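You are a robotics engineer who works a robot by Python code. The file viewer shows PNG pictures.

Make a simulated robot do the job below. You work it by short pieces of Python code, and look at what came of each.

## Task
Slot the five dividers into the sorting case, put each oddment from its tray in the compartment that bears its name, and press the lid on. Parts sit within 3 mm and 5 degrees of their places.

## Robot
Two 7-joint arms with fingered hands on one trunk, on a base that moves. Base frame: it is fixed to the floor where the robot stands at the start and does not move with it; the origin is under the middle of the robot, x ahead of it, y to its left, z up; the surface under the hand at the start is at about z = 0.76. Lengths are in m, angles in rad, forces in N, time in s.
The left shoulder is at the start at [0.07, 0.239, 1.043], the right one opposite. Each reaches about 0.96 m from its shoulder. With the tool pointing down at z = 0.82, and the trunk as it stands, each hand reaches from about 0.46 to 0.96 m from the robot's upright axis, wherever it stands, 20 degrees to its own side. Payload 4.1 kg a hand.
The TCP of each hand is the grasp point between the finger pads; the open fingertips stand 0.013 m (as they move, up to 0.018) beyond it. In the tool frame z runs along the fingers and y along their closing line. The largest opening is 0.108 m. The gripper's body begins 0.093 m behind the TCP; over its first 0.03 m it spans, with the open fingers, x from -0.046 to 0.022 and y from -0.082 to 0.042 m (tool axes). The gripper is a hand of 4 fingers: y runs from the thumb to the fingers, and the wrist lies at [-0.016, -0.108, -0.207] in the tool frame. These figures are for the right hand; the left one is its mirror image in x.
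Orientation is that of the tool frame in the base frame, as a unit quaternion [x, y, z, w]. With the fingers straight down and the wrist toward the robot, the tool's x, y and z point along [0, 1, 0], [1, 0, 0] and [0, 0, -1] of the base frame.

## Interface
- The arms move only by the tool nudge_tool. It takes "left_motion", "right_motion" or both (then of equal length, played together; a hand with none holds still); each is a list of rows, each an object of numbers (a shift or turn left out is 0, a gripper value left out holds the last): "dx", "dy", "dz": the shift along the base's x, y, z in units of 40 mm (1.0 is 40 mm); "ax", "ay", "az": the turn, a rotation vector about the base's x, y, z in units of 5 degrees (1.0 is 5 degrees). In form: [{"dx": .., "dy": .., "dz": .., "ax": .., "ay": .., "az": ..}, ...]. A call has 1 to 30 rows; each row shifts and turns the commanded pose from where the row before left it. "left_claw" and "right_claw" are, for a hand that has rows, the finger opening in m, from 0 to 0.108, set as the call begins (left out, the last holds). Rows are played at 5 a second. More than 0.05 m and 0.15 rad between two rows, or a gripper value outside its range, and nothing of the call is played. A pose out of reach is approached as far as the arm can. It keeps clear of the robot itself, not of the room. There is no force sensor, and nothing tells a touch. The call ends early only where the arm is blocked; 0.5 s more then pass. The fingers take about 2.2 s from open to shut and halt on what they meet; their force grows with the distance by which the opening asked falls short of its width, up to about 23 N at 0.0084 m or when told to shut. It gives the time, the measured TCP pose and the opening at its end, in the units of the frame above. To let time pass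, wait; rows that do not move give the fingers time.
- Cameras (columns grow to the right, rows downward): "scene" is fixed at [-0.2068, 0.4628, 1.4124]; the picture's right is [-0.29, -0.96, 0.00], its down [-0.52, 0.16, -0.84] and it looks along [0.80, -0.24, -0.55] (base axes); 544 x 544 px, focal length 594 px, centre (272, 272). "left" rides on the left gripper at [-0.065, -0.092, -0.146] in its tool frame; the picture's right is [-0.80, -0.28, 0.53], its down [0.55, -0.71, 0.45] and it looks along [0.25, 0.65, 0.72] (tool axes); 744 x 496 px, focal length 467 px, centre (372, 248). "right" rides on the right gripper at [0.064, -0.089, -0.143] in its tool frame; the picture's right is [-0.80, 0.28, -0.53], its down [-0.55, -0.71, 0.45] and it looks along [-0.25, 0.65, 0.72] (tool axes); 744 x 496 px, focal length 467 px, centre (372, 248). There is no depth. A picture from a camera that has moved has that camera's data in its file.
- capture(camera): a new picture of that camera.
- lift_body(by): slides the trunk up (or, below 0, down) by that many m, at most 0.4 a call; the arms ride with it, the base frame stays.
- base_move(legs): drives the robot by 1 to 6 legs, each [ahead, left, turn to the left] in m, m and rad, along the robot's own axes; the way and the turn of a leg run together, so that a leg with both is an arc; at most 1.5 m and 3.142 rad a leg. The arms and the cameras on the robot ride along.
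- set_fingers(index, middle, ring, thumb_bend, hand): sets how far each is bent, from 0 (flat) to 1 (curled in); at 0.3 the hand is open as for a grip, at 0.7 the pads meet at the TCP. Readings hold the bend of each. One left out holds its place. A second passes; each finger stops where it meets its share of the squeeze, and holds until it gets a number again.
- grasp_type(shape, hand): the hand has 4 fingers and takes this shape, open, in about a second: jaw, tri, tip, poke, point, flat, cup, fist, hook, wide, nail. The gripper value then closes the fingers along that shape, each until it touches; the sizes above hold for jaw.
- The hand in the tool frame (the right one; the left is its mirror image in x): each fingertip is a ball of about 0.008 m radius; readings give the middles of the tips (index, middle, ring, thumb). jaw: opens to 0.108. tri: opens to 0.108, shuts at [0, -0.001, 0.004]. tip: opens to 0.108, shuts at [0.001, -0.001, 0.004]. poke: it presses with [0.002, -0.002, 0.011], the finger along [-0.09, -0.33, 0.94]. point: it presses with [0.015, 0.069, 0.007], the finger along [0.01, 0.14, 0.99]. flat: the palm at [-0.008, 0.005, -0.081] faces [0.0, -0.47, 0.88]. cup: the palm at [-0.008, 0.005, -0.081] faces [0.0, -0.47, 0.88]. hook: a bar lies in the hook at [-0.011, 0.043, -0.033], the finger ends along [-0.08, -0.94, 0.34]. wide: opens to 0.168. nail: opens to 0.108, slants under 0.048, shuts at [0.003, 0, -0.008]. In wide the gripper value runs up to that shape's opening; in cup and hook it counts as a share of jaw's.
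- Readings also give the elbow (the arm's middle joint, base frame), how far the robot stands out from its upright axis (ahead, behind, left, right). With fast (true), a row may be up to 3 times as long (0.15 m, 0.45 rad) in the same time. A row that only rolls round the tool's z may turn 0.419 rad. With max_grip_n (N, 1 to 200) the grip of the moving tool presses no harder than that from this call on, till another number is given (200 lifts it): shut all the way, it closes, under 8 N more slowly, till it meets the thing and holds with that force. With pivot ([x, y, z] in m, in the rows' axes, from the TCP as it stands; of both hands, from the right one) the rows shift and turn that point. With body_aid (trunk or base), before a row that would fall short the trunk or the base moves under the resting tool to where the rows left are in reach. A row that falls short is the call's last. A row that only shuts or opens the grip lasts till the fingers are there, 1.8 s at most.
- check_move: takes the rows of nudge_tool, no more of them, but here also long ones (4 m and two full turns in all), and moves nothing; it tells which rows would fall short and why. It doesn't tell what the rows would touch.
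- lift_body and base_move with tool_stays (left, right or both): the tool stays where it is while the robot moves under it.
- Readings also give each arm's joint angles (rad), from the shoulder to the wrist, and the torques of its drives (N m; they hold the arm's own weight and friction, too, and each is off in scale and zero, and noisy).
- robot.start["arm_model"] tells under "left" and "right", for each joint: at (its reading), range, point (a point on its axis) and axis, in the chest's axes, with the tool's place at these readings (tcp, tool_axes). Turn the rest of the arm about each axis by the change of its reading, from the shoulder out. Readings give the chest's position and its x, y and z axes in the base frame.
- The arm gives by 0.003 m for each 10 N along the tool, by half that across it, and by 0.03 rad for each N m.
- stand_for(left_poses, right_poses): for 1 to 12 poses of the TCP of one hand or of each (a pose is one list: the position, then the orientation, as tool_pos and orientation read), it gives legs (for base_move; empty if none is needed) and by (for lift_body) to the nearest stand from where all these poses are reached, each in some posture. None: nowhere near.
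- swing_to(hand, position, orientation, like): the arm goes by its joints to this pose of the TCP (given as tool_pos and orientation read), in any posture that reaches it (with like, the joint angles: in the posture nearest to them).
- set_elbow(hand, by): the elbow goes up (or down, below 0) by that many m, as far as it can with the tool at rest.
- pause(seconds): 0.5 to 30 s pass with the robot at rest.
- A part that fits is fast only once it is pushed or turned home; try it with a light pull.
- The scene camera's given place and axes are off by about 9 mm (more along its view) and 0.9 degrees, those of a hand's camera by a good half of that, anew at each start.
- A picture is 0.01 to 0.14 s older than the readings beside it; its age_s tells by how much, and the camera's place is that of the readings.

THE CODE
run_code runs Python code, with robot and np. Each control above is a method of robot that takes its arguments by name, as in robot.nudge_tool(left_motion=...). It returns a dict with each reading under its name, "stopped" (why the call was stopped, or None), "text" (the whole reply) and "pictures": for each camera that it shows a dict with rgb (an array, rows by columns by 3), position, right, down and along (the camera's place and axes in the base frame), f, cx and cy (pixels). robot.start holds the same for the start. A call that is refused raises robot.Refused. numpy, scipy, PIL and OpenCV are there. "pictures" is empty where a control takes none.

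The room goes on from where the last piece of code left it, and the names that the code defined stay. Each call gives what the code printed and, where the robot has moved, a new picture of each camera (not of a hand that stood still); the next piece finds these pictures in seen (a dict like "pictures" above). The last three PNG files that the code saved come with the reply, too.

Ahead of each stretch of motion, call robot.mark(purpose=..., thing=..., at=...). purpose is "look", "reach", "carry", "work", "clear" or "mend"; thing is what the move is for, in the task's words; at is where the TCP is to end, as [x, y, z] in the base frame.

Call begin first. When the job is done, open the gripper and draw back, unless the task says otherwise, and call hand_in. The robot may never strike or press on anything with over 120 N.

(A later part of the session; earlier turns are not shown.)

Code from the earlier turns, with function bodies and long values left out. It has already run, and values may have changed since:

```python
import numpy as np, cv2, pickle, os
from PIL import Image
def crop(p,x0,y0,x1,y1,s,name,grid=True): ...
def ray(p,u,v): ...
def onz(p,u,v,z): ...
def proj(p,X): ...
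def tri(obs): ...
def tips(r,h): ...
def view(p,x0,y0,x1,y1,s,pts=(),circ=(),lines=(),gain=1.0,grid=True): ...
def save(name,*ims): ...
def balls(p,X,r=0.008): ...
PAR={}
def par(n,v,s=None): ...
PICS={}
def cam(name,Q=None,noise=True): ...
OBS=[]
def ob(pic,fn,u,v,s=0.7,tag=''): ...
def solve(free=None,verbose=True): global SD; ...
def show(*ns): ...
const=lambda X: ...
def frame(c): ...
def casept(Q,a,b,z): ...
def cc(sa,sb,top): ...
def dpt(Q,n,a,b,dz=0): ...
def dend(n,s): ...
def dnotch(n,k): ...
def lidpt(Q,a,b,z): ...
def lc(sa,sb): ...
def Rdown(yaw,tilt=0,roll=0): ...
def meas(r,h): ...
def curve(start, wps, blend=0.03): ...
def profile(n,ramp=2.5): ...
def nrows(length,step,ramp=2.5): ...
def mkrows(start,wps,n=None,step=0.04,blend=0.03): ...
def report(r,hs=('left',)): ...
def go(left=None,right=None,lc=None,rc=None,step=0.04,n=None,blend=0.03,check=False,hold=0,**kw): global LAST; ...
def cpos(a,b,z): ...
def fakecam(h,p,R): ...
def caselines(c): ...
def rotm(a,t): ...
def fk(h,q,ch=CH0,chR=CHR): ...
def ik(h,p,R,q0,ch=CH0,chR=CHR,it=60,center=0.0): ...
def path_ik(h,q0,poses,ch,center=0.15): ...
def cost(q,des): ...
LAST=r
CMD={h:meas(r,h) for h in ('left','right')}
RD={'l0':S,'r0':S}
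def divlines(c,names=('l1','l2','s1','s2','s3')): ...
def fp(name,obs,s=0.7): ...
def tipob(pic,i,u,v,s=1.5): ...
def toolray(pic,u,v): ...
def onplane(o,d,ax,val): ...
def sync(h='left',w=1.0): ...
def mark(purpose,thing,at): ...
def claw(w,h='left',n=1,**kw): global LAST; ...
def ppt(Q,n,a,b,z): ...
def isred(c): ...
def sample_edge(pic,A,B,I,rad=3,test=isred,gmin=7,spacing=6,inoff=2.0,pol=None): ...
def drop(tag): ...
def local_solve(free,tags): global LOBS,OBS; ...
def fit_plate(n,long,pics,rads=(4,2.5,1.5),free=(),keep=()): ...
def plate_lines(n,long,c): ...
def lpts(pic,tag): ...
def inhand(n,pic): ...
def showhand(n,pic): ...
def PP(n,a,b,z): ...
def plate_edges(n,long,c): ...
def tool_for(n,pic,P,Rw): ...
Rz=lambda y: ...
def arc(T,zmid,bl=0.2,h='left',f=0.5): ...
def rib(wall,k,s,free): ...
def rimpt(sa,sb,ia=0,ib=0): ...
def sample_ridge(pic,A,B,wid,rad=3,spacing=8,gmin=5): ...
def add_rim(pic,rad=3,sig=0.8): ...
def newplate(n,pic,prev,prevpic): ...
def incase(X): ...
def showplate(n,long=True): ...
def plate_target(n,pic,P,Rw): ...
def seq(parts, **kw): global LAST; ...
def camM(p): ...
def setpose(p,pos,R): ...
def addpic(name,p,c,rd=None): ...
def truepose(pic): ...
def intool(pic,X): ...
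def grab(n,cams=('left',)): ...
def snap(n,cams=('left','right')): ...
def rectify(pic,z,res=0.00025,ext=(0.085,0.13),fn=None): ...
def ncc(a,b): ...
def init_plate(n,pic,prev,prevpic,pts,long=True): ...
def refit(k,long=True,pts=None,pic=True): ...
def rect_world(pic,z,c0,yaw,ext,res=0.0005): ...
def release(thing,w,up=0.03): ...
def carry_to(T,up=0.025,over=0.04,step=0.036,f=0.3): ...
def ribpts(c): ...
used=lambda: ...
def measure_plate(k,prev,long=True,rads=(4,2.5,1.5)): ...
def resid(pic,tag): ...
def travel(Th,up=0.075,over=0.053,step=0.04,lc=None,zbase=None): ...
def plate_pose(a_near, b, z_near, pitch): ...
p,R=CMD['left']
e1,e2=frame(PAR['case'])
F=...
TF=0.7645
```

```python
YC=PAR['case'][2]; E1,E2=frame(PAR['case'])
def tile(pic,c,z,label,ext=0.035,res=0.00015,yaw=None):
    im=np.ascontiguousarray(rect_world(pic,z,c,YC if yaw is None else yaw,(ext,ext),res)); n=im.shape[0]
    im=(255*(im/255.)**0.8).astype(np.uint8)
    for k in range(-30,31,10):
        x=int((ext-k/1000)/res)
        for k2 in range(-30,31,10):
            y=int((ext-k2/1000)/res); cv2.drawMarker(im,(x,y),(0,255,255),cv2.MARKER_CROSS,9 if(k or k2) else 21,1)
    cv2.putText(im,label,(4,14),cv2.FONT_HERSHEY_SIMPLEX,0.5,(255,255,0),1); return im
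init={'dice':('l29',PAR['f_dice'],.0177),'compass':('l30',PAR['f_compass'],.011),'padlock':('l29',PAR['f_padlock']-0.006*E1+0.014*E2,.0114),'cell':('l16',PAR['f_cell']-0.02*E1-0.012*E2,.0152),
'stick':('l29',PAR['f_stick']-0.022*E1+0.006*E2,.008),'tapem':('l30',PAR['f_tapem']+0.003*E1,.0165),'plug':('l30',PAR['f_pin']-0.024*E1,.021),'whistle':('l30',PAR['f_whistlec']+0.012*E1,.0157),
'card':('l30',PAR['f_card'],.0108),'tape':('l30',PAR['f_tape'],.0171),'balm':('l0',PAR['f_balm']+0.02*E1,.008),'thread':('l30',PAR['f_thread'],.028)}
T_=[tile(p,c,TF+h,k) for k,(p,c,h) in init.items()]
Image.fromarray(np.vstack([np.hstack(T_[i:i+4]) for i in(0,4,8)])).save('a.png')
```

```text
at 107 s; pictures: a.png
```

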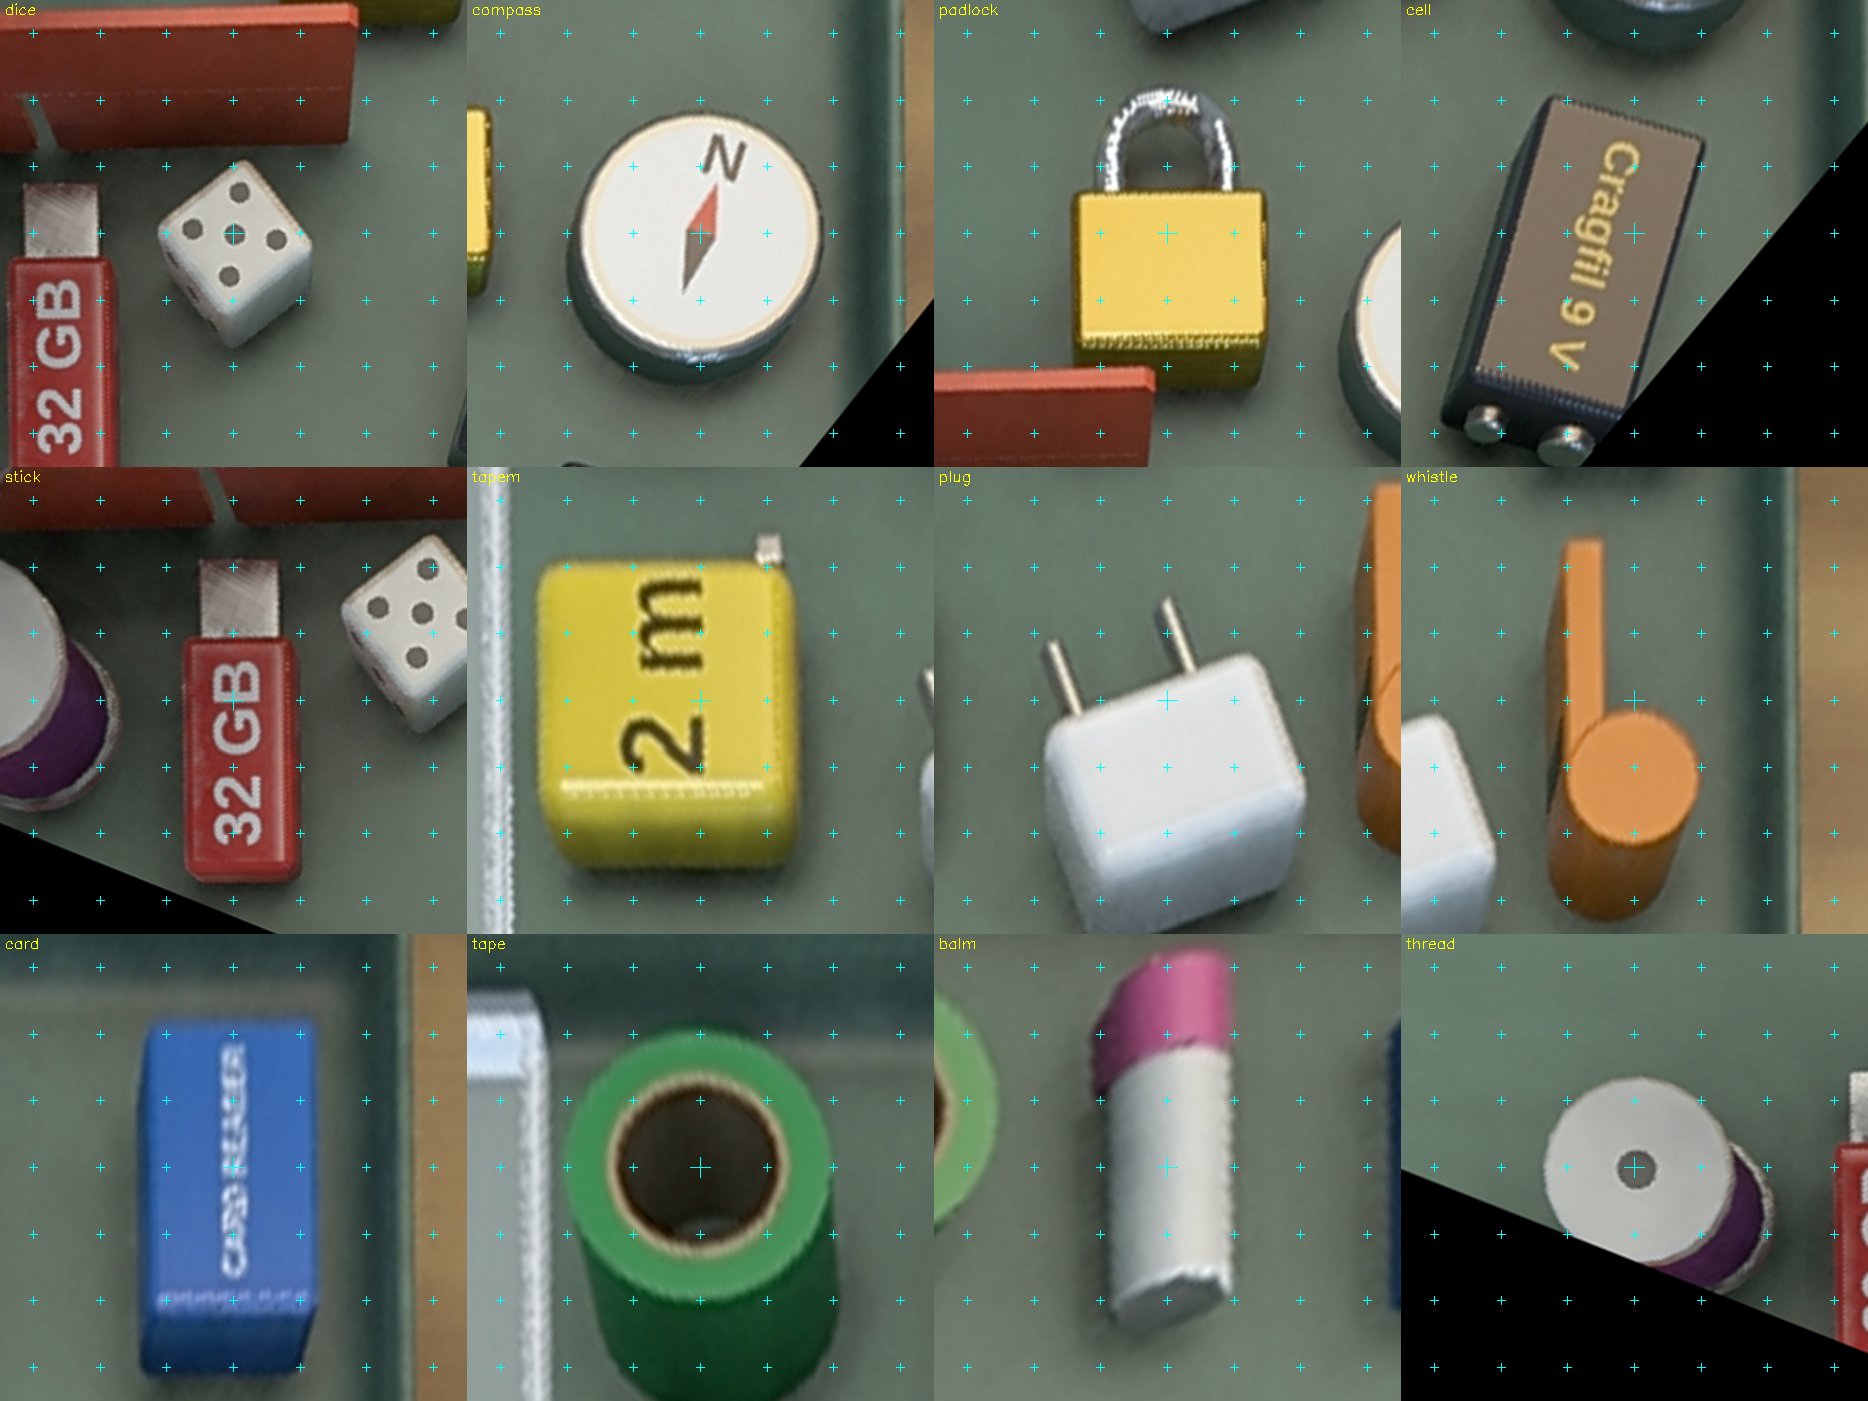

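```python
J={}
for n,a,b in [('thIP',(380,346),(157.5,72)),('thMCP',(337,352),(155,25)),('DIP',(380,271),(200,98)),('PIP',(338,216),(225.5,75))]:
    X,e=tri([(cam('l5'),*a),(cam('r5'),*b)]); J[n]=intool('l5',X); print(n,J[n]*1000,e)
def toolray(pic,u,v):
    p,R=truepose(pic); o,d=ray(cam(pic),u,v); return R.inv().apply(o-p),R.inv().apply(d)
for pic,pts in [('l1',dict(thIP=(385,377),thMCP=(338,375),DIP=(373,253),PIP=(334,203))),('l0',dict(thIP=(398,475),thMCP=(338,403),DIP=(348,200),PIP=(316,178)))]:
    print(pic,RD[pic]['left_fingertips'])
    for n,(u,v) in pts.items():
        o,d=toolray(pic,u,v); print('  ',n,[(onplane(o,d,0,J[n][0]+dx)*1000).round(1) for dx in(0,0.003,0.006)])
save('a.png',view(cam('r5'),130,0,290,130,9,gain=1.5))
```

```text
thIP [-11.5874 -17.8996 -18.2993] [array([0.4, 1.2]), array([ 0.6, -0. ])]
thMCP [-14.6471 -32.914  -51.8303] [array([0.2, 0.5]), array([0.2, 0. ])]
DIP [-18.3915  14.7454 -11.2498] [array([-0.4, -0.9]), array([-0.5,  0.1])]
PIP [-20.9789  23.312  -37.7683] [array([0. , 0.1]), array([ 0., -0.])]
l1 [[-0.0092, 0.0159, 0.0051], [0.0097, 0.0159, 0.0035], [0.0275, -0.0078, -0.0603], [0.0001, -0.017, 0.0028]]
   thIP [array([-11.6, -29.9, -22.3]), array([ -8.6, -26.4, -15.7]), array([ -5.6, -22.9,  -9. ])]
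   thMCP [array([-14.6, -39.9, -54.2]), array([-11.6, -36.8, -49.1]), array([ -8.6, -33.7, -43.9])]
   DIP [array([-18.4,  23.8, -11.1]), array([-15.4,  31.2,  -2.8]), array([-12.4,  38.6,   5.6])]
   PIP [array([-21. ,  30.6, -37.3]), array([-18. ,  38.9, -30.3]), array([-15. ,  47.2, -23.2])]
l0 [[-0.0088, 0.0607, 0.0043], [0.0107, 0.062, 0.0043], [0.0276, 0.0622, -0.0003], [0.007, -0.0611, 0.002]]
   thIP [array([-11.6, -59.6, -33.3]), array([ -8.6, -57.8, -27.3]), array([ -5.6, -56. , -21.2])]
   thMCP [array([-14.6, -47.7, -57.3]), array([-11.6, -45.1, -52.3]), array([ -8.6, -42.5, -47.3])]
   DIP [array([-18.4,  51.9, -16. ]), array([-15.4,  61.1,  -8. ]), array([-12.4,  70.2,   0. ])]
   PIP [array([-21. ,  38. , -45.2]), array([-18. ,  46.8, -38.7]), array([-15. ,  55.6, -32.2])]
at 107 s; pictures: a.png
```

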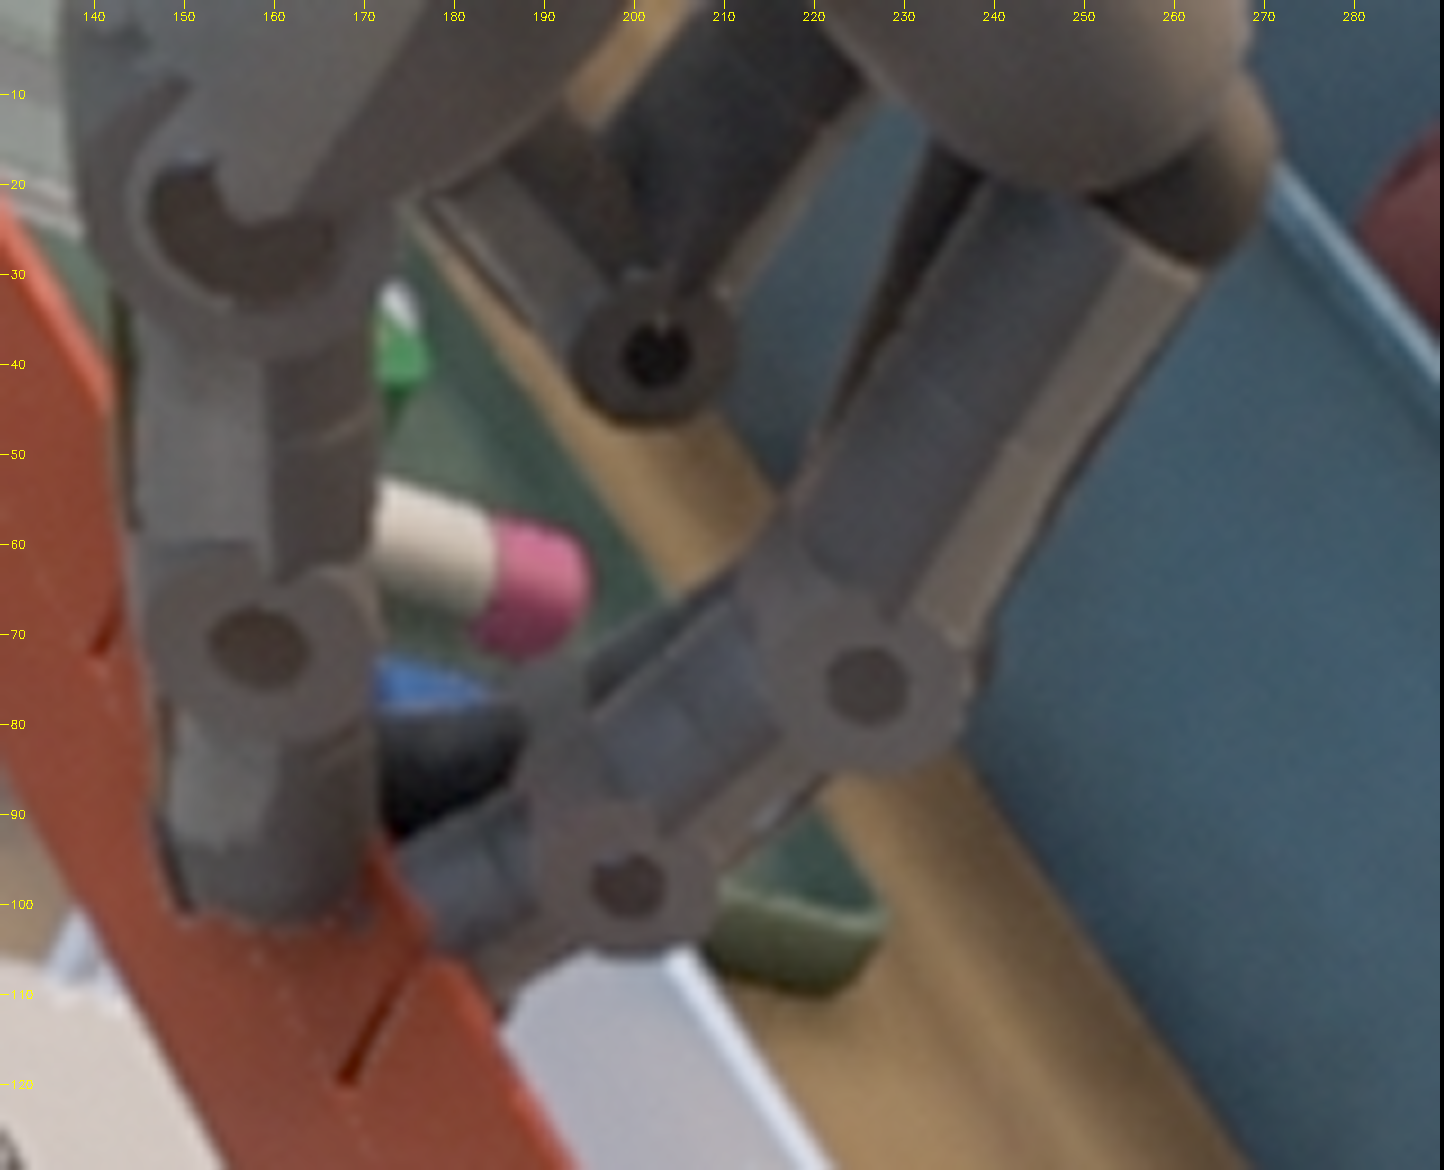

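```python
def prof(pic,A,D,lo,hi,z,along,n=20,step=0.00025):
    # colour profile across a straight feature, on the plane z
    s=np.arange(lo,hi,step); X=np.r_[A[:2],z]+s[:,None,None]*D+np.linspace(-n/2000,n/2000,15)[None,:,None]*along
    uv=proj(cam(pic),X.reshape(-1,3)).reshape(len(s),15,2).astype(np.float32)
    return s,cv2.remap(PICS[pic]['rgb'],uv[...,0],uv[...,1],cv2.INTER_CUBIC)
def strip(pics,A,D,lo,hi,z,along):
    rows=[]
    for p in pics:
        s,im=prof(p,A,D,lo,hi,z,along,step=0.00005); im=np.repeat(im.mean(1)[None],50,0); im=np.ascontiguousarray((255*(im/255)**0.7).astype(np.uint8))
        for k in range(int(lo*1000),int(hi*1000),2):
            x=int((k/1000-lo)/0.00005); cv2.line(im,(x,40),(x,50),(255,255,0),1)
            if k%4==0: cv2.putText(im,str(k),(x-8,36),cv2.FONT_HERSHEY_SIMPLEX,0.35,(255,255,0),1)
        o=cam(p)['position']-np.r_[A[:2],z]; cv2.putText(im,'%s slope %.2f'%(p,(o@D-(lo+hi)/2)/o[2]),(2,12),cv2.FONT_HERSHEY_SIMPLEX,0.4,(0,255,255),1); rows.append(im)
    return np.vstack(rows)
A=PAR['f_compass']+0.035*E1
a=strip(['l29','l30','l16','l15','l0','s0','r1','r31'],A,-E2,0.012,0.052,TF+0.011,E1)
A=PAR['f_card']+0.022*E2
b=strip(['l29','l30','l1','l0','s0','r1','r31'],A,E1,0.016,0.056,TF+0.011,E2)
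A=PAR['f_tapem']+0.035*E1
c=strip(['l29','l30','l1','l0','l10','l9','l22','s0'],A,E2,0.016,0.056,TF+0.011,E1)
save('a.png',a,b); save('b.png',c)
```

```text
at 107 s; pictures: a.png, b.png
```

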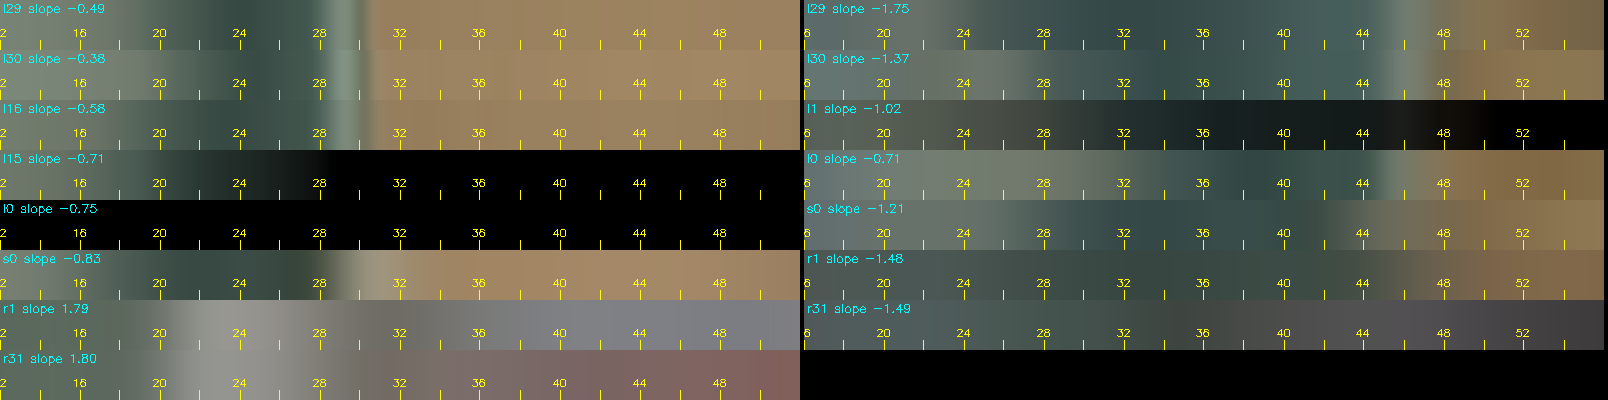

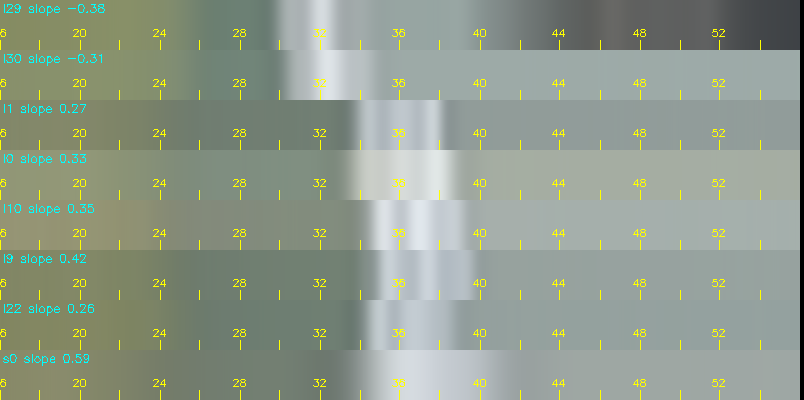

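```python
def ab(X): return incase(np.r_[X[:2],0.])[:2]*1000
def W(a,b,z): return np.r_[cpos(a/1000,b/1000,0)[:2],z]
def rot2(d): t=np.radians(d); return np.array([np.cos(t),np.sin(t)]),np.array([-np.sin(t),np.cos(t)])
tc={k:ab(v[1]) for k,v in init.items()}
def B(c,la,lb,h,ang=0,z0=0): return ('b',np.array(c,float),la/2,lb/2,z0,h,ang)
def Cy(c,r,h): return ('c',np.array(c,float),r,0,0,h,0)
u21,v21=rot2(21); u16,v16=rot2(-16)
ITEM={'dice':[B(tc['dice'],17.5,17.5,17.7,38)],'compass':[Cy(tc['compass'],18.5,11)],
'padlock':[B(tc['padlock']+(-5.5,-0.4),23.5,29,11.6),B(tc['padlock']+(14,-0.4),15,21,8,0,3)],
'cell':[B(tc['cell']+(-3.1,6.7),43.5,25,15.5,-16),B(tc['cell']+(-3.1,6.7)-23*u16,4,20,12,-16,4)],
'stick':[B(tc['stick']+(-8.9,-1.2),36.5,17,8),B(tc['stick']+(15,-1),12,12,6,0,1.5)],
'tapem':[B(tc['tapem']+(1.5,4.9),38,38.5,16.5),B(tc['tapem']+(22,-10.3),4,4,13,0,3)],
'plug':[B(tc['plug']+(-9.5,-1.5),24,33.5,21.5,21)]+[B(tc['plug']+(-9.5,-1.5)+19*u21+s*9.3*v21,14,3,12.5,21,9.5) for s in(-1,1)],
'whistle':[Cy(tc['whistle']+(-11.5,0.4),10,15.7),B(tc['whistle']+(7,7.4),34,5.7,15)],
'card':[B(tc['card']+(0.7,0.2),43.5,25.5,10.8)],'tape':[Cy(tc['tape'],20,17)],
'balm':[B(tc['balm']+(2.5,-0.5),45,16,16)],'thread':[Cy(tc['thread'],14,28)]}
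fc_,cd_,tm_=ab(PAR['f_compass']),ab(PAR['f_card']),ab(PAR['f_tapem'])
FIX={'rimR':[B((fc_[0],fc_[1]-29),600,2.5,11)],'rimF':[B((cd_[0]+46,300),3,600,11)],'lid':[B((ab(PAR['lid'])[0],tm_[1]+33+125),163,250,7.5)]}
def sdf(P,prims):
    d=np.full(len(P),1e3)
    for k,c,l1,l2,z0,z1,ang in prims:
        q=P[:,:2]-c; dz=np.maximum(P[:,2]-z1,z0-P[:,2])
        if k=='c': D=np.stack([np.linalg.norm(q,axis=1)-l1,dz],1)
        else: u,v=rot2(ang); D=np.stack([abs(q@u)-l1,abs(q@v)-l2,dz],1)
        d=np.minimum(d,np.linalg.norm(np.maximum(D,0),axis=1)+np.minimum(D.max(1),0))
    return d
def handpts(c,phi,zc,yt):
    u,v=rot2(phi); out=[]
    s=np.radians(27-44*max(0,yt-12)/49); st=np.radians(27-39*max(0,yt-15)/46)
    for x,sg,sl,Ls,rs in [(-9.5,1,s,(17,27),(8,8.5,9.5)),(9.8,1,s,(17,27),(8,8.5,9.5)),(7*(yt-8)/53*0.5,-1,st,(24,35),(8.3,10,12))]:
        y,z=yt,zc
        for L_,a_,r0,r1 in [(Ls[0],sl,rs[0],rs[1]),(Ls[1],sl-0.15,rs[1],rs[2])]:
            for t in np.linspace(0,1,12): out.append(np.r_[c+x*v+sg*(y+t*L_*np.sin(a_))*u,z+t*L_*np.cos(a_),r0+t*(r1-r0)])
            y+=L_*np.sin(a_); z+=L_*np.cos(a_)
    return np.array(out)
def clear(c,phi,zc,w,objs):
    Hp=handpts(np.array(c),phi,zc,w/2+8); return {k:round(float((sdf(Hp[:,:3],v)-Hp[:,3]).min()),1) for k,v in objs.items()}
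cen=lambda k:ITEM[k][0][1]
# item: centre offset, pinch direction, ball height, opening
PLAN={'thread':((0,0),0,20,38),'stick':((3,0),-90,8.3,27),'dice':((0,0),38,12.5,28),'cell':(-2*u16,-106,10.5,30),'compass':((0,0),0,8.3,45),'padlock':((1,0),-90,8.3,38),
'tapem':((0,3),0,11,47),'plug':((0,0),-69,15,40),'whistle':((0,0),-90,12,23),'balm':((0,0),-90,8.5,24),'card':((0,0),0,8.3,48),'tape':((0,0),0,12,47)}
left_=dict(ITEM)
for k,(off,phi,zc,w) in PLAN.items():
    cl=clear(cen(k)+off,phi,zc,w,{**left_,**FIX}); print(k,cen(k).round(1),'self',cl.pop(k),{a:b for a,b in cl.items() if b<7}); left_.pop(k)
```

```text
thread [-104.7  320.6] self 4.7 {}
stick [-113.2  285.9] self 4.7 {'dice': -10.5}
dice [-95.2 258.4] self 4.9 {}
cell [-108.5  205.9] self 2.2 {}
compass [-48.9 191.2] self 3.7 {}
padlock [-42.3 237.1] self 4.2 {}
tapem [ 35.5 286.5] self 3.2 {}
plug [ 16.2 228.5] self 2.9 {'whistle': -2.9}
whistle [ 28.1 188. ] self 1.2 {'rimR': -2.9}
balm [111.6 237.6] self 3.7 {'card': 6.1, 'tape': -3.0}
card [112.8 188.8] self 1.9 {'rimF': 3.1}
tape [111.9 287.8] self 3.2 {'rimF': 5.1}
at 107 s; pictures: none, as the robot has not moved
```

```python
for phi in (38,-52):
    for zc in (12.5,14): print(phi,zc,{a:b for a,b in clear(cen('dice'),phi,zc,24,{**ITEM,**FIX}).items() if b<8})
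PLAN={'thread':((0,0),0,20,38),'dice':((0,0),38,13.3,25),'stick':((4,0),-90,8.3,27),'cell':(-2*u16,-106,10.5,32),'compass':((0,0),0,8.3,45),'padlock':((1,0),-90,8.3,38),
'tapem':((0,3),0,11,47),'tape':((0,0),0,12,47),'balm':((0,0),-90,8.5,24),'card':((0,0),0,8.3,49),'whistle':((0,0),-20,11,26),'plug':((0,0),-69,15,42)}
left_=dict(ITEM)
for k,(off,phi,zc,w) in PLAN.items():
    cl=clear(cen(k)+off,phi,zc,w,{**left_,**FIX}); print(k,'self',cl.pop(k),{a:b for a,b in cl.items() if b<7}); left_.pop(k)
COMP={'cell':(50,90),'stick':(50,30),'card':(50,-30),'plug':(50,-90),'tape':(0,90),'tapem':(0,30),'thread':(0,-30),'balm':(0,-90),'padlock':(-50,90),'compass':(-50,30),'whistle':(-50,-30),'dice':(-50,-90)}
PPHI={'thread':-90,'dice':-90,'stick':0,'cell':0,'compass':-45,'padlock':0,'tapem':-90,'tape':-45,'balm':0,'card':-90,'whistle':-110,'plug':0}
q=np.array(LAST['left_joint angles']); ch=np.array(LAST['chest position'])
for k,(off,phi,zc,w) in PLAN.items():
    c=cen(k)+off; o=[]
    for P,ph in [(W(*c,0.78),phi),(W(*COMP[k],0.81),PPHI[k])]:
        qq,e,mg=ik('left',P,Rdown(YC+np.radians(ph),-0.04),q,ch,center=0.3,it=60); o.append((round(e,4),round(mg,2)))
    print(k,o)
```

```text
38 12.5 {'dice': 2.9, 'stick': -1.3}
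38 14 {'dice': 2.9, 'stick': 0.2}
-52 12.5 {'dice': 3.0, 'stick': -3.0}
-52 14 {'dice': 3.0, 'stick': -1.7}
thread self 4.7 {}
dice self 3.4 {'stick': -0.6}
stick self 4.7 {}
cell self 3.2 {}
compass self 3.7 {}
padlock self 4.2 {}
tapem self 3.2 {}
tape self 3.2 {'rimF': 5.1}
balm self 3.7 {'card': 6.1}
card self 2.4 {'whistle': 5.9, 'rimF': 2.6}
whistle self -5.9 {'plug': 3.7, 'rimR': 0.4}
plug self 4.0 {}
thread [(np.float64(0.0), np.float64(0.47)), (np.float64(0.0), np.float64(0.91))]
dice [(np.float64(0.0), np.float64(0.4)), (np.float64(0.0), np.float64(0.81))]
stick [(np.float64(0.0), np.float64(0.51)), (np.float64(0.0), np.float64(0.61))]
cell [(np.float64(0.0), np.float64(0.6)), (np.float64(0.0), np.float64(0.66))]
compass [(np.float64(0.0), np.float64(0.68)), (np.float64(0.0), np.float64(0.76))]
padlock [(np.float64(0.0), np.float64(0.7)), (np.float64(0.0), np.float64(0.55))]
tapem [(np.float64(0.0), np.float64(0.78)), (np.float64(0.0), np.float64(0.98))]
tape [(np.float64(0.0), np.float64(0.94)), (np.float64(0.0), np.float64(0.77))]
balm [(np.float64(0.0), np.float64(1.0)), (np.float64(0.0), np.float64(0.46))]
card [(np.float64(0.0), np.float64(0.83)), (np.float64(0.0), np.float64(0.86))]
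whistle [(np.float64(0.0), np.float64(0.82)), (np.float64(0.0), np.float64(0.91))]
plug [(np.float64(0.0), np.float64(0.79)), (np.float64(0.0), np.float64(0.46))]
at 107 s; pictures: none, as the robot has not moved
```

```python
FL=0.0026  # case floor above z0
CASE=[B((s*24.7,0),2.4,238,33.4) for s in(-1,1)]+[B((0,k*59.9),148,2.4,33.4) for k in(-1,0,1)]+[B((s*76,0),3.2,245,35.1) for s in(-1,1)]+[B((0,s*121.2),155,3.2,35.1) for s in(-1,1)]
CASE+=[B((s*72.4,k*59.9),4,7.5,31.8) for s in(-1,1) for k in(-1,0,1)]+[B((k*24.7,s*117.6),7.5,4,31.8) for s in(-1,1) for k in(-1,1)]
def handpts2(c,phi,zc,yt,tip=False):
    Hp=handpts(np.array(c,float),phi,zc,yt)
    if tip:
        u,v=rot2(phi); Hp[:24,:2]+=9.5*v; Hp=np.vstack([Hp[:24],Hp[48:]])
    return Hp
def zmin(c,phi,w,tip=False,gap=0.8):
    for zc in np.arange(46,8,-0.5):
        Hp=handpts2(c,phi,zc,w/2+8,tip)
        if (sdf(Hp[:,:3],CASE)-Hp[:,3]).min()<gap: return zc+0.5
    return 8
WID={'thread':23,'dice':17.5,'stick':17,'cell':25,'compass':35,'padlock':29,'tapem':38,'tape':38,'balm':15.5,'card':43.5,'whistle':20,'plug':33.5}
for k in PLAN:
    tip=k in('dice','whistle')
    print(k,'hang',PLAN[k][2],{phi:float(zmin(COMP[k],phi,WID[k]+3,tip)-PLAN[k][2]) for phi in (40,20,0,-20,-50,-70,-90,-110)})
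```

```text
thread hang 20 {40: 22.5, 20: 22.5, 0: 22.5, -20: 22.5, -50: 22.0, -70: 20.5, -90: 18.5, -110: 20.5}
dice hang 13.3 {40: 21.7, 20: 27.7, 0: 28.7, -20: 27.2, -50: 12.7, -70: 17.7, -90: 19.7, -110: 16.7}
stick hang 8.3 {40: 34.7, 20: 34.7, 0: 33.2, -20: 34.7, -50: 34.2, -70: 27.7, -90: 24.7, -110: 27.7}
cell hang 10.5 {40: 33.5, 20: 33.5, 0: 33.5, -20: 33.5, -50: 33.0, -70: 30.5, -90: 30.0, -110: 30.5}
compass hang 8.3 {40: 35.7, 20: 36.2, 0: 36.2, -20: 36.2, -50: 34.2, -70: 34.2, -90: 34.2, -110: 34.2}
padlock hang 8.3 {40: 34.2, 20: 36.2, 0: 36.2, -20: 35.7, -50: 34.2, -70: 33.7, -90: 34.2, -110: 33.7}
tapem hang 11 {40: 31.5, 20: 31.5, 0: 31.5, -20: 31.5, -50: 31.5, -70: 31.5, -90: 31.5, -110: 31.5}
tape hang 12 {40: 31.5, 20: 30.5, 0: 30.5, -20: 30.5, -50: 30.5, -70: 32.0, -90: 32.5, -110: 32.0}
balm hang 8.5 {40: 33.0, 20: 33.0, 0: 32.0, -20: 33.0, -50: 32.5, -70: 28.0, -90: 23.0, -110: 26.5}
card hang 8.3 {40: 35.7, 20: 35.7, 0: 35.2, -20: 35.7, -50: 35.7, -70: 34.7, -90: 34.2, -110: 34.2}
whistle hang 11 {40: 26.5, 20: 31.5, 0: 32.0, -20: 31.0, -50: 16.5, -70: 22.5, -90: 24.5, -110: 21.5}
plug hang 15 {40: 29.0, 20: 29.0, 0: 29.0, -20: 29.0, -50: 29.0, -70: 29.0, -90: 28.5, -110: 29.0}
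at 107 s; pictures: none, as the robot has not moved
```

```python
PLAN={'dice':((0,0),38,12.5,27),'whistle':((0,0),-20,11,28),'thread':((0,0),0,20,38),'stick':((4,0),-90,8.3,27),'cell':(-2*u16,-106,10.5,32),'compass':((0,0),0,8.3,45),'padlock':((1,0),-90,8.3,38),
'tapem':((0,3),0,11,47),'plug':((0,0),-69,15,42),'tape':((0,0),0,12,47),'balm':((0,0),-90,8.5,24),'card':((0,0),0,8.3,49)}
def outline(prims):
    P=[]
    for k,c,l1,l2,z0,z1,ang in prims:
        if k=='c': t=np.linspace(0,2*np.pi,24); P+=list(c+l1*np.stack([np.cos(t),np.sin(t)],1))
        else: u,v=rot2(ang); P+=[c+i*l1*u+j*l2*v for i in(-1,1) for j in(-1,1)]
    return np.array(P)
def local_outline(k):
    off,phi,zc,w=PLAN[k]; u,v=rot2(phi); P=outline(ITEM[k])-(cen(k)+off); return np.stack([P@u,P@v],1)
def bounds(k):
    a,b=COMP[k]
    return {50:(25.9,74.3),0:(-23.5,23.5),-50:(-74.3,-25.9)}[a],{90:(61.1,119.4),30:(1.2,58.7),-30:(-58.7,-1.2),-90:(-119.4,-61.1)}[b]
def margin(k,c,phi,lo=None):
    u,v=rot2(phi); lo=local_outline(k) if lo is None else lo; P=c+lo[:,:1]*u+lo[:,1:]*v; (a0,a1),(b0,b1)=bounds(k)
    return min(P[:,0].min()-a0,a1-P[:,0].max(),P[:,1].min()-b0,b1-P[:,1].max())
PLACE={}
for k in PLAN:
    tip=k in('dice','whistle'); res=[]; lo=local_outline(k); (a0,a1),(b0,b1)=bounds(k)
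    for phi in sorted(set(list(range(-130,41,10))+[-90,0])):
        u,v=rot2(phi); P=lo[:,:1]*u+lo[:,1:]*v; c0=np.array([(a0+a1)/2,(b0+b1)/2])-(P.max(0)+P.min(0))/2
        cc0=np.array([(a0+a1)/2,(b0+b1)/2])
        for f in ((0,.3,.6) if tip else (0,)):
            c=c0+f*(cc0-c0); m=margin(k,c,phi,lo)
            if m>2.5:
                z=zmin(c,phi,WID[k]+3,tip); res.append((z-PLAN[k][2]-1.0*min(m,6.5)+0.012*abs(phi-PLAN[k][1]),phi,c.round(1),round(m,1),z))
    res.sort(key=lambda x:x[0]); PLACE[k]=res[0][1:]; print(k,PLAN[k][1],[(r[1],tuple(r[2].tolist()),float(r[3]),float(r[4]-PLAN[k][2])) for r in res[:3]])
```

```text
dice 38 [(-50, (-50.1, -90.2), 11.9, 13.5), (-50, (-50.1, -90.2), 11.9, 13.5), (-50, (-50.1, -90.2), 11.9, 13.5)]
whistle -20 [(40, (-52.2, -42.8), 5.9, 31.0), (-90, (-55.8, -19.0), 7.8, 31.5), (-100, (-53.1, -17.8), 6.6, 31.5)]
thread 0 [(-90, (0.0, -29.9), 9.5, 18.5), (-80, (-0.0, -30.0), 9.5, 19.5), (-100, (0.0, -30.0), 9.5, 20.0)]
stick -90 [(0, (50.1, 28.1), 4.7, 33.2), (10, (49.4, 28.4), 3.8, 33.7), (-30, (50.4, 28.9), 4.2, 35.2)]
cell -106 [(0, (50.1, 89.9), 5.8, 33.5), (-10, (49.8, 89.7), 4.2, 33.5), (10, (50.4, 89.7), 4.2, 33.5)]
compass 0 [(-50, (-50.1, 29.9), 5.7, 34.2), (-60, (-50.1, 30.0), 5.7, 34.2), (-70, (-50.0, 29.9), 5.8, 34.2)]
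padlock -90 [(-90, (-56.7, 90.2), 4.8, 34.2), (-10, (-49.9, 84.1), 7.9, 36.2), (0, (-50.1, 83.6), 9.7, 36.2)]
tapem 0 [(-90, (3.0, 31.7), 4.2, 31.5), (0, (-1.8, 33.0), 2.8, 31.5)]
plug -69 [(0, (50.1, -97.2), 7.4, 29.0), (-90, (43.1, -90.2), 5.2, 28.5), (-10, (50.1, -96.6), 5.6, 29.0)]
tape 0 [(0, (-0.1, 90.2), 3.6, 30.5), (-10, (0.0, 90.3), 3.6, 30.5), (10, (0.0, 90.2), 3.6, 30.5)]
balm -90 [(0, (0.0, -90.2), 6.6, 32.0), (-10, (0.0, -90.2), 5.6, 32.5), (10, (0.0, -90.2), 5.6, 32.5)]
card 0 [(-90, (50.1, -29.9), 7.0, 34.2), (-80, (50.1, -29.9), 5.1, 34.2), (-100, (50.1, -29.9), 5.1, 34.2)]
at 107 s; pictures: none, as the robot has not moved
```

```python
NAME={'dice':'dice','whistle':'whistle','thread':'thread','stick':'memory stick','cell':'9 V cell','compass':'compass','padlock':'padlock','tapem':'tape measure','plug':'plug adapter','tape':'tape','balm':'lip balm','card':'card reader'}
TOP={k:max(p[5] for p in v) for k,v in ITEM.items()}
KN=[34]
def nsnap(cams=('left',)):
    KN[0]+=1; snap(KN[0],cams); return KN[0]
def hand_R(phi,tilt=-1.5): return Rdown(YC+np.radians(phi),np.radians(tilt))
def grip_geom(r=None):
    t=np.array((r or LAST)['left_fingertips']); f=t[:1] if (r or LAST)['left_shape']=='tip' else t[:2]
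    return (f.mean(0)+t[3])/2,np.vstack([f,t[3:]])
def itemlines(c,prims,z=TF,T=None):
    out=[]
    for k,cc_,l1,l2,z0,z1,ang in prims:
        u,v=rot2(ang)
        P=[cc_+l1*np.array([np.cos(t),np.sin(t)]) for t in np.linspace(0,2*np.pi,25)] if k=='c' else [cc_+i*l1*u+j*l2*v for i,j in[(1,1),(1,-1),(-1,-1),(-1,1),(1,1)]]
        for zz in (z1,z0):
            X=np.array([W(*p,z+zz/1000) for p in P]); X=T(X) if T else X; q=proj(c,X); out+=list(zip(q[:-1],q[1:]))
    return out
def to_hover(k,zmid=0.85):
    off,phi,zc,w=PLAN[k]; c=cen(k)+off; R=hand_R(phi); p=CMD['left'][0]
    G=W(*c,TF+zc/1000+0.005); mark('reach',NAME[k],G); Ph=W(*c,TF+(max(TOP[k],14)+8+7)/1000+0.006)
    r=go(left=[(np.r_[p[:2],max(zmid,p[2]+0.012)],None,0.04),(np.r_[Ph[:2],zmid],R,0.05),(Ph,R)],lc=w/1000,step=0.042)
    n=nsnap(); c_=cam('l%d'%n); print(r['left_fingertips'])
    q=proj(c_,W(*cen(k),TF)); x0=int(np.clip(q[0]-150,0,444)); y0=int(np.clip(q[1]-140,0,236))
    save('a.png',view(c_,x0,y0,x0+300,y0+260,3,lines=itemlines(c_,ITEM[k]),gain=1.3))
release('third short divider',0.013,up=0.035)
r=robot.grasp_type(shape='tip',hand='left'); LAST=r; print(r['left_fingertips'],r['left_bend'])
nsnap(('left','right'))
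to_hover('dice')
```

```text
left t 108.3 pos [0.6713 0.0094 0.8287] err mm [-0.3 -0.8  0.4] rot err mrad [-2.  -2.8 -2.8] grip 0.0137 stopped None
[23.71, 10.68, 12.46, 6.81, -0.31, 0.71, 0.56]
[[-0.0012, 0.0619, 0.0031], [0.0101, -0.004, -0.0494], [0.0265, -0.0069, -0.0604], [0.0066, -0.0597, 0.0021]] [0.3, 0.92, 0.95, 0.31]
left t 114.5 pos [0.4627 0.2684 0.8043] err mm [-0.  -0.7  1.1] rot err mrad [ 1.3  2.4 -4.1] grip 0.0274 stopped None
[[-0.0012, 0.0209, 0.004], [0.0087, -0.0047, -0.0506], [0.0265, -0.0069, -0.0604], [0.0008, -0.0218, 0.0021]]
at 114 s; pictures: scene, left, a.png
```

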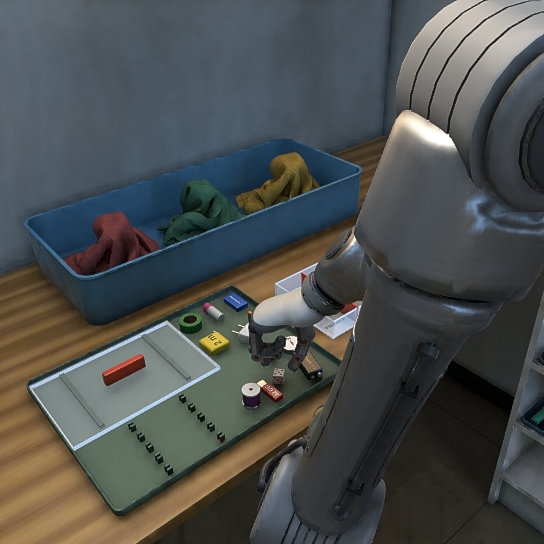

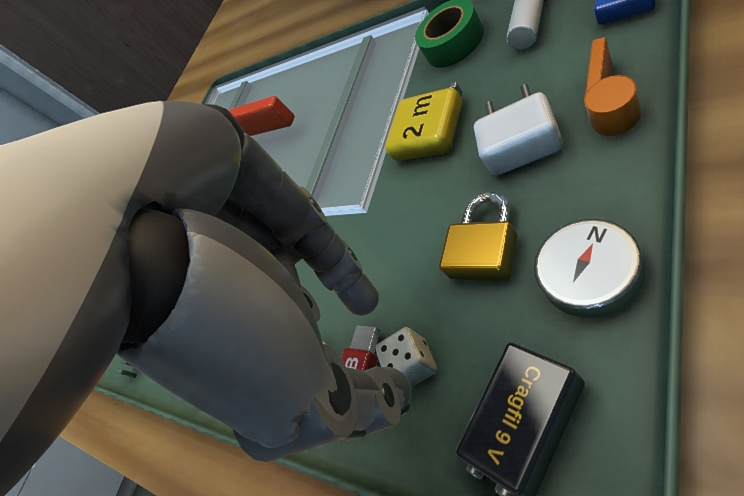

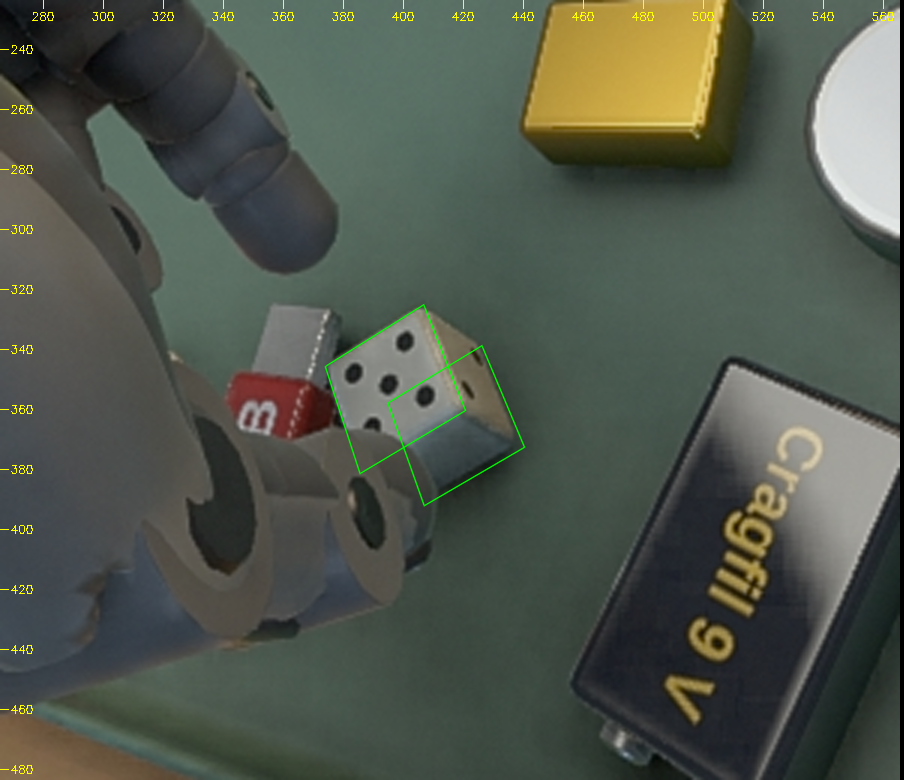

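```python
import inspect
print(ITEM)
for c in ('scene','left','right'):
    p=robot.capture(camera=c)['pictures'][c]
    Image.fromarray(p['rgb']).save(c+'.png')
```

```text
{'dice': [('b', array([-95.2047, 258.3925]), 8.75, 8.75, 0, 17.7, 38)], 'compass': [('c', array([-48.8906, 191.1633]), 18.5, 0, 0, 11, 0)], 'padlock': [('b', array([-42.2602, 237.1254]), 11.75, 14.5, 0, 11.6, 0), ('b', array([-22.7602, 237.1254]), 7.5, 10.5, 3, 8, 0)], 'cell': [('b', array([-108.5442,  205.8782]), 21.75, 12.5, 0, 15.5, -16), ('b', array([-130.6532,  212.2179]), 2.0, 10.0, 4, 12, -16)], 'stick': [('b', array([-113.2354,  285.9404]), 18.25, 8.5, 0, 8, 0), ('b', array([-89.3354, 286.1404]), 6.0, 6.0, 1.5, 6, 0)], 'tapem': [('b', array([ 35.5197, 286.4911]), 19.0, 19.25, 0, 16.5, 0), ('b', array([ 56.0197, 271.2911]), 2.0, 2.0, 3, 13, 0)], 'plug': [('b', array([ 16.1969, 228.5449]), 12.0, 16.75, 0, 21.5, 21), ('b', array([ 37.2678, 226.6715]), 7.0, 1.5, 9.5, 12.5, 21), ('b', array([ 30.6022, 244.0361]), 7.0, 1.5, 9.5, 12.5, 21)], 'whistle': [('c', array([ 28.1309, 187.986 ]), 10, 0, 0, 15.7, 0), ('b', array([ 46.6309, 194.986 ]), 17.0, 2.85, 0, 15, 0)], 'card': [('b', array([112.7837, 188.7989]), 21.75, 12.75, 0, 10.8, 0)], 'tape': [('c', array([111.9349, 287.8424]), 20, 0, 0, 17, 0)], 'balm': [('b', array([111.6304, 237.6306]), 22.5, 8.0, 0, 16, 0)], 'thread': [('c', array([-104.6798,  320.5585]), 14, 0, 0, 28, 0)]}
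at 114 s; pictures: scene.png, left.png, right.png
```

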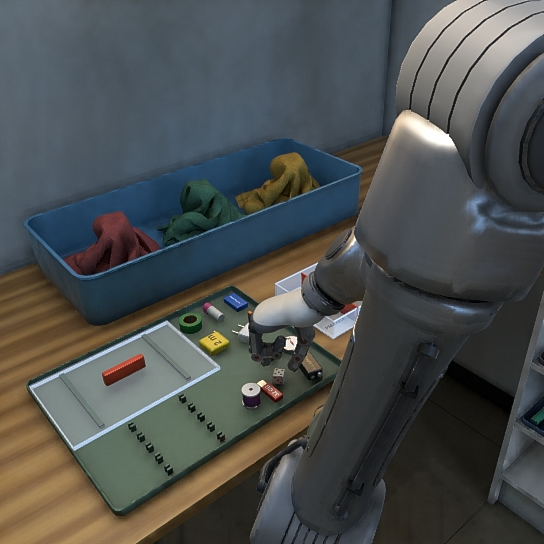

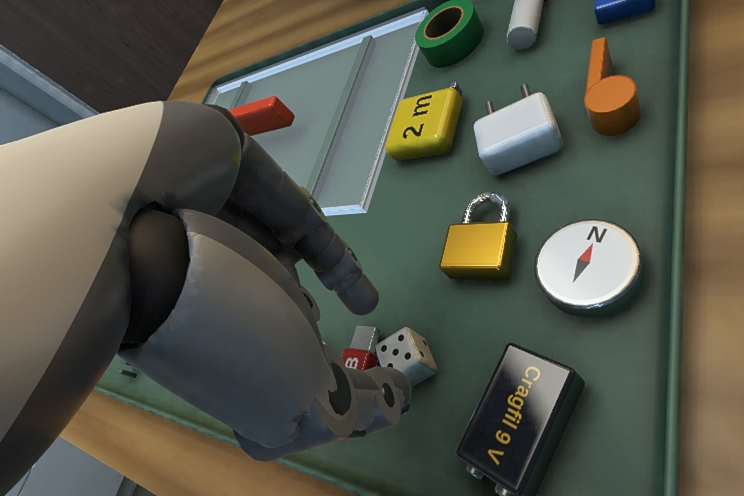

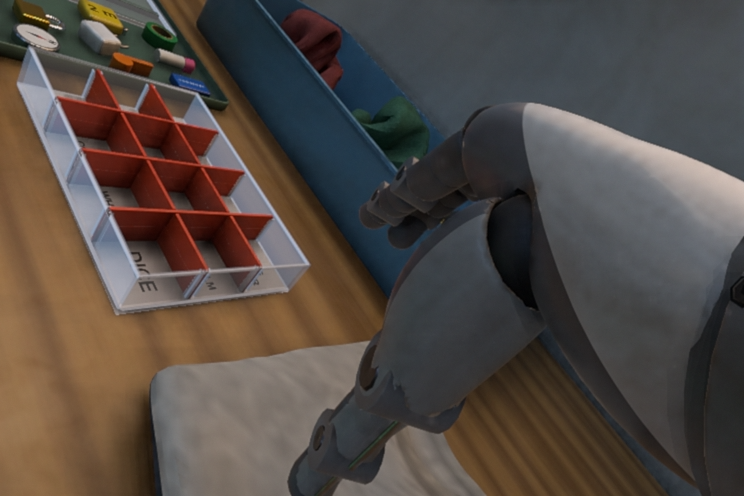

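```python
def descend(k,dz=0.0,corr=(0,0),n=4):
    off,phi,zc,w=PLAN[k]; c=cen(k)+np.array(off)+np.array(corr); R=hand_R(phi)
    mid,t=grip_geom(); G=W(*c,TF+zc/1000+dz)-R.apply(mid)
    return go(left=[(G,R)],n=n)
r=descend('dice')
print(grip_geom())
r=claw(0.0,max_grip_n=8)
n=nsnap(); c_=cam('l%d'%n)
save('a.png',view(c_,250,230,550,490,3,lines=itemlines(c_,ITEM['dice']),gain=1.3))
```

```text
left t 115.7 pos [0.4629 0.2692 0.7801] err mm [ 0.2 -0.3  0. ] rot err mrad [ 1.3  2.4 -4.1] grip 0.0274 stopped None
(array([-0.0002, -0.0005,  0.003 ]), array([[-0.0012,  0.0209,  0.004 ],
       [ 0.0008, -0.0218,  0.0021]]))
left t 116.8 pos [0.4629 0.2692 0.78  ] err mm [ 0.2 -0.3 -0.1] rot err mrad [ 1.3  2.4 -4.1] grip 0.016 stopped None
[[-0.0005, 0.0136, 0.0044], [0.009, -0.0041, -0.0532], [0.0264, -0.0075, -0.0602], [-0.0003, -0.0165, 0.0036]]
at 117 s; pictures: scene, left, a.png
```

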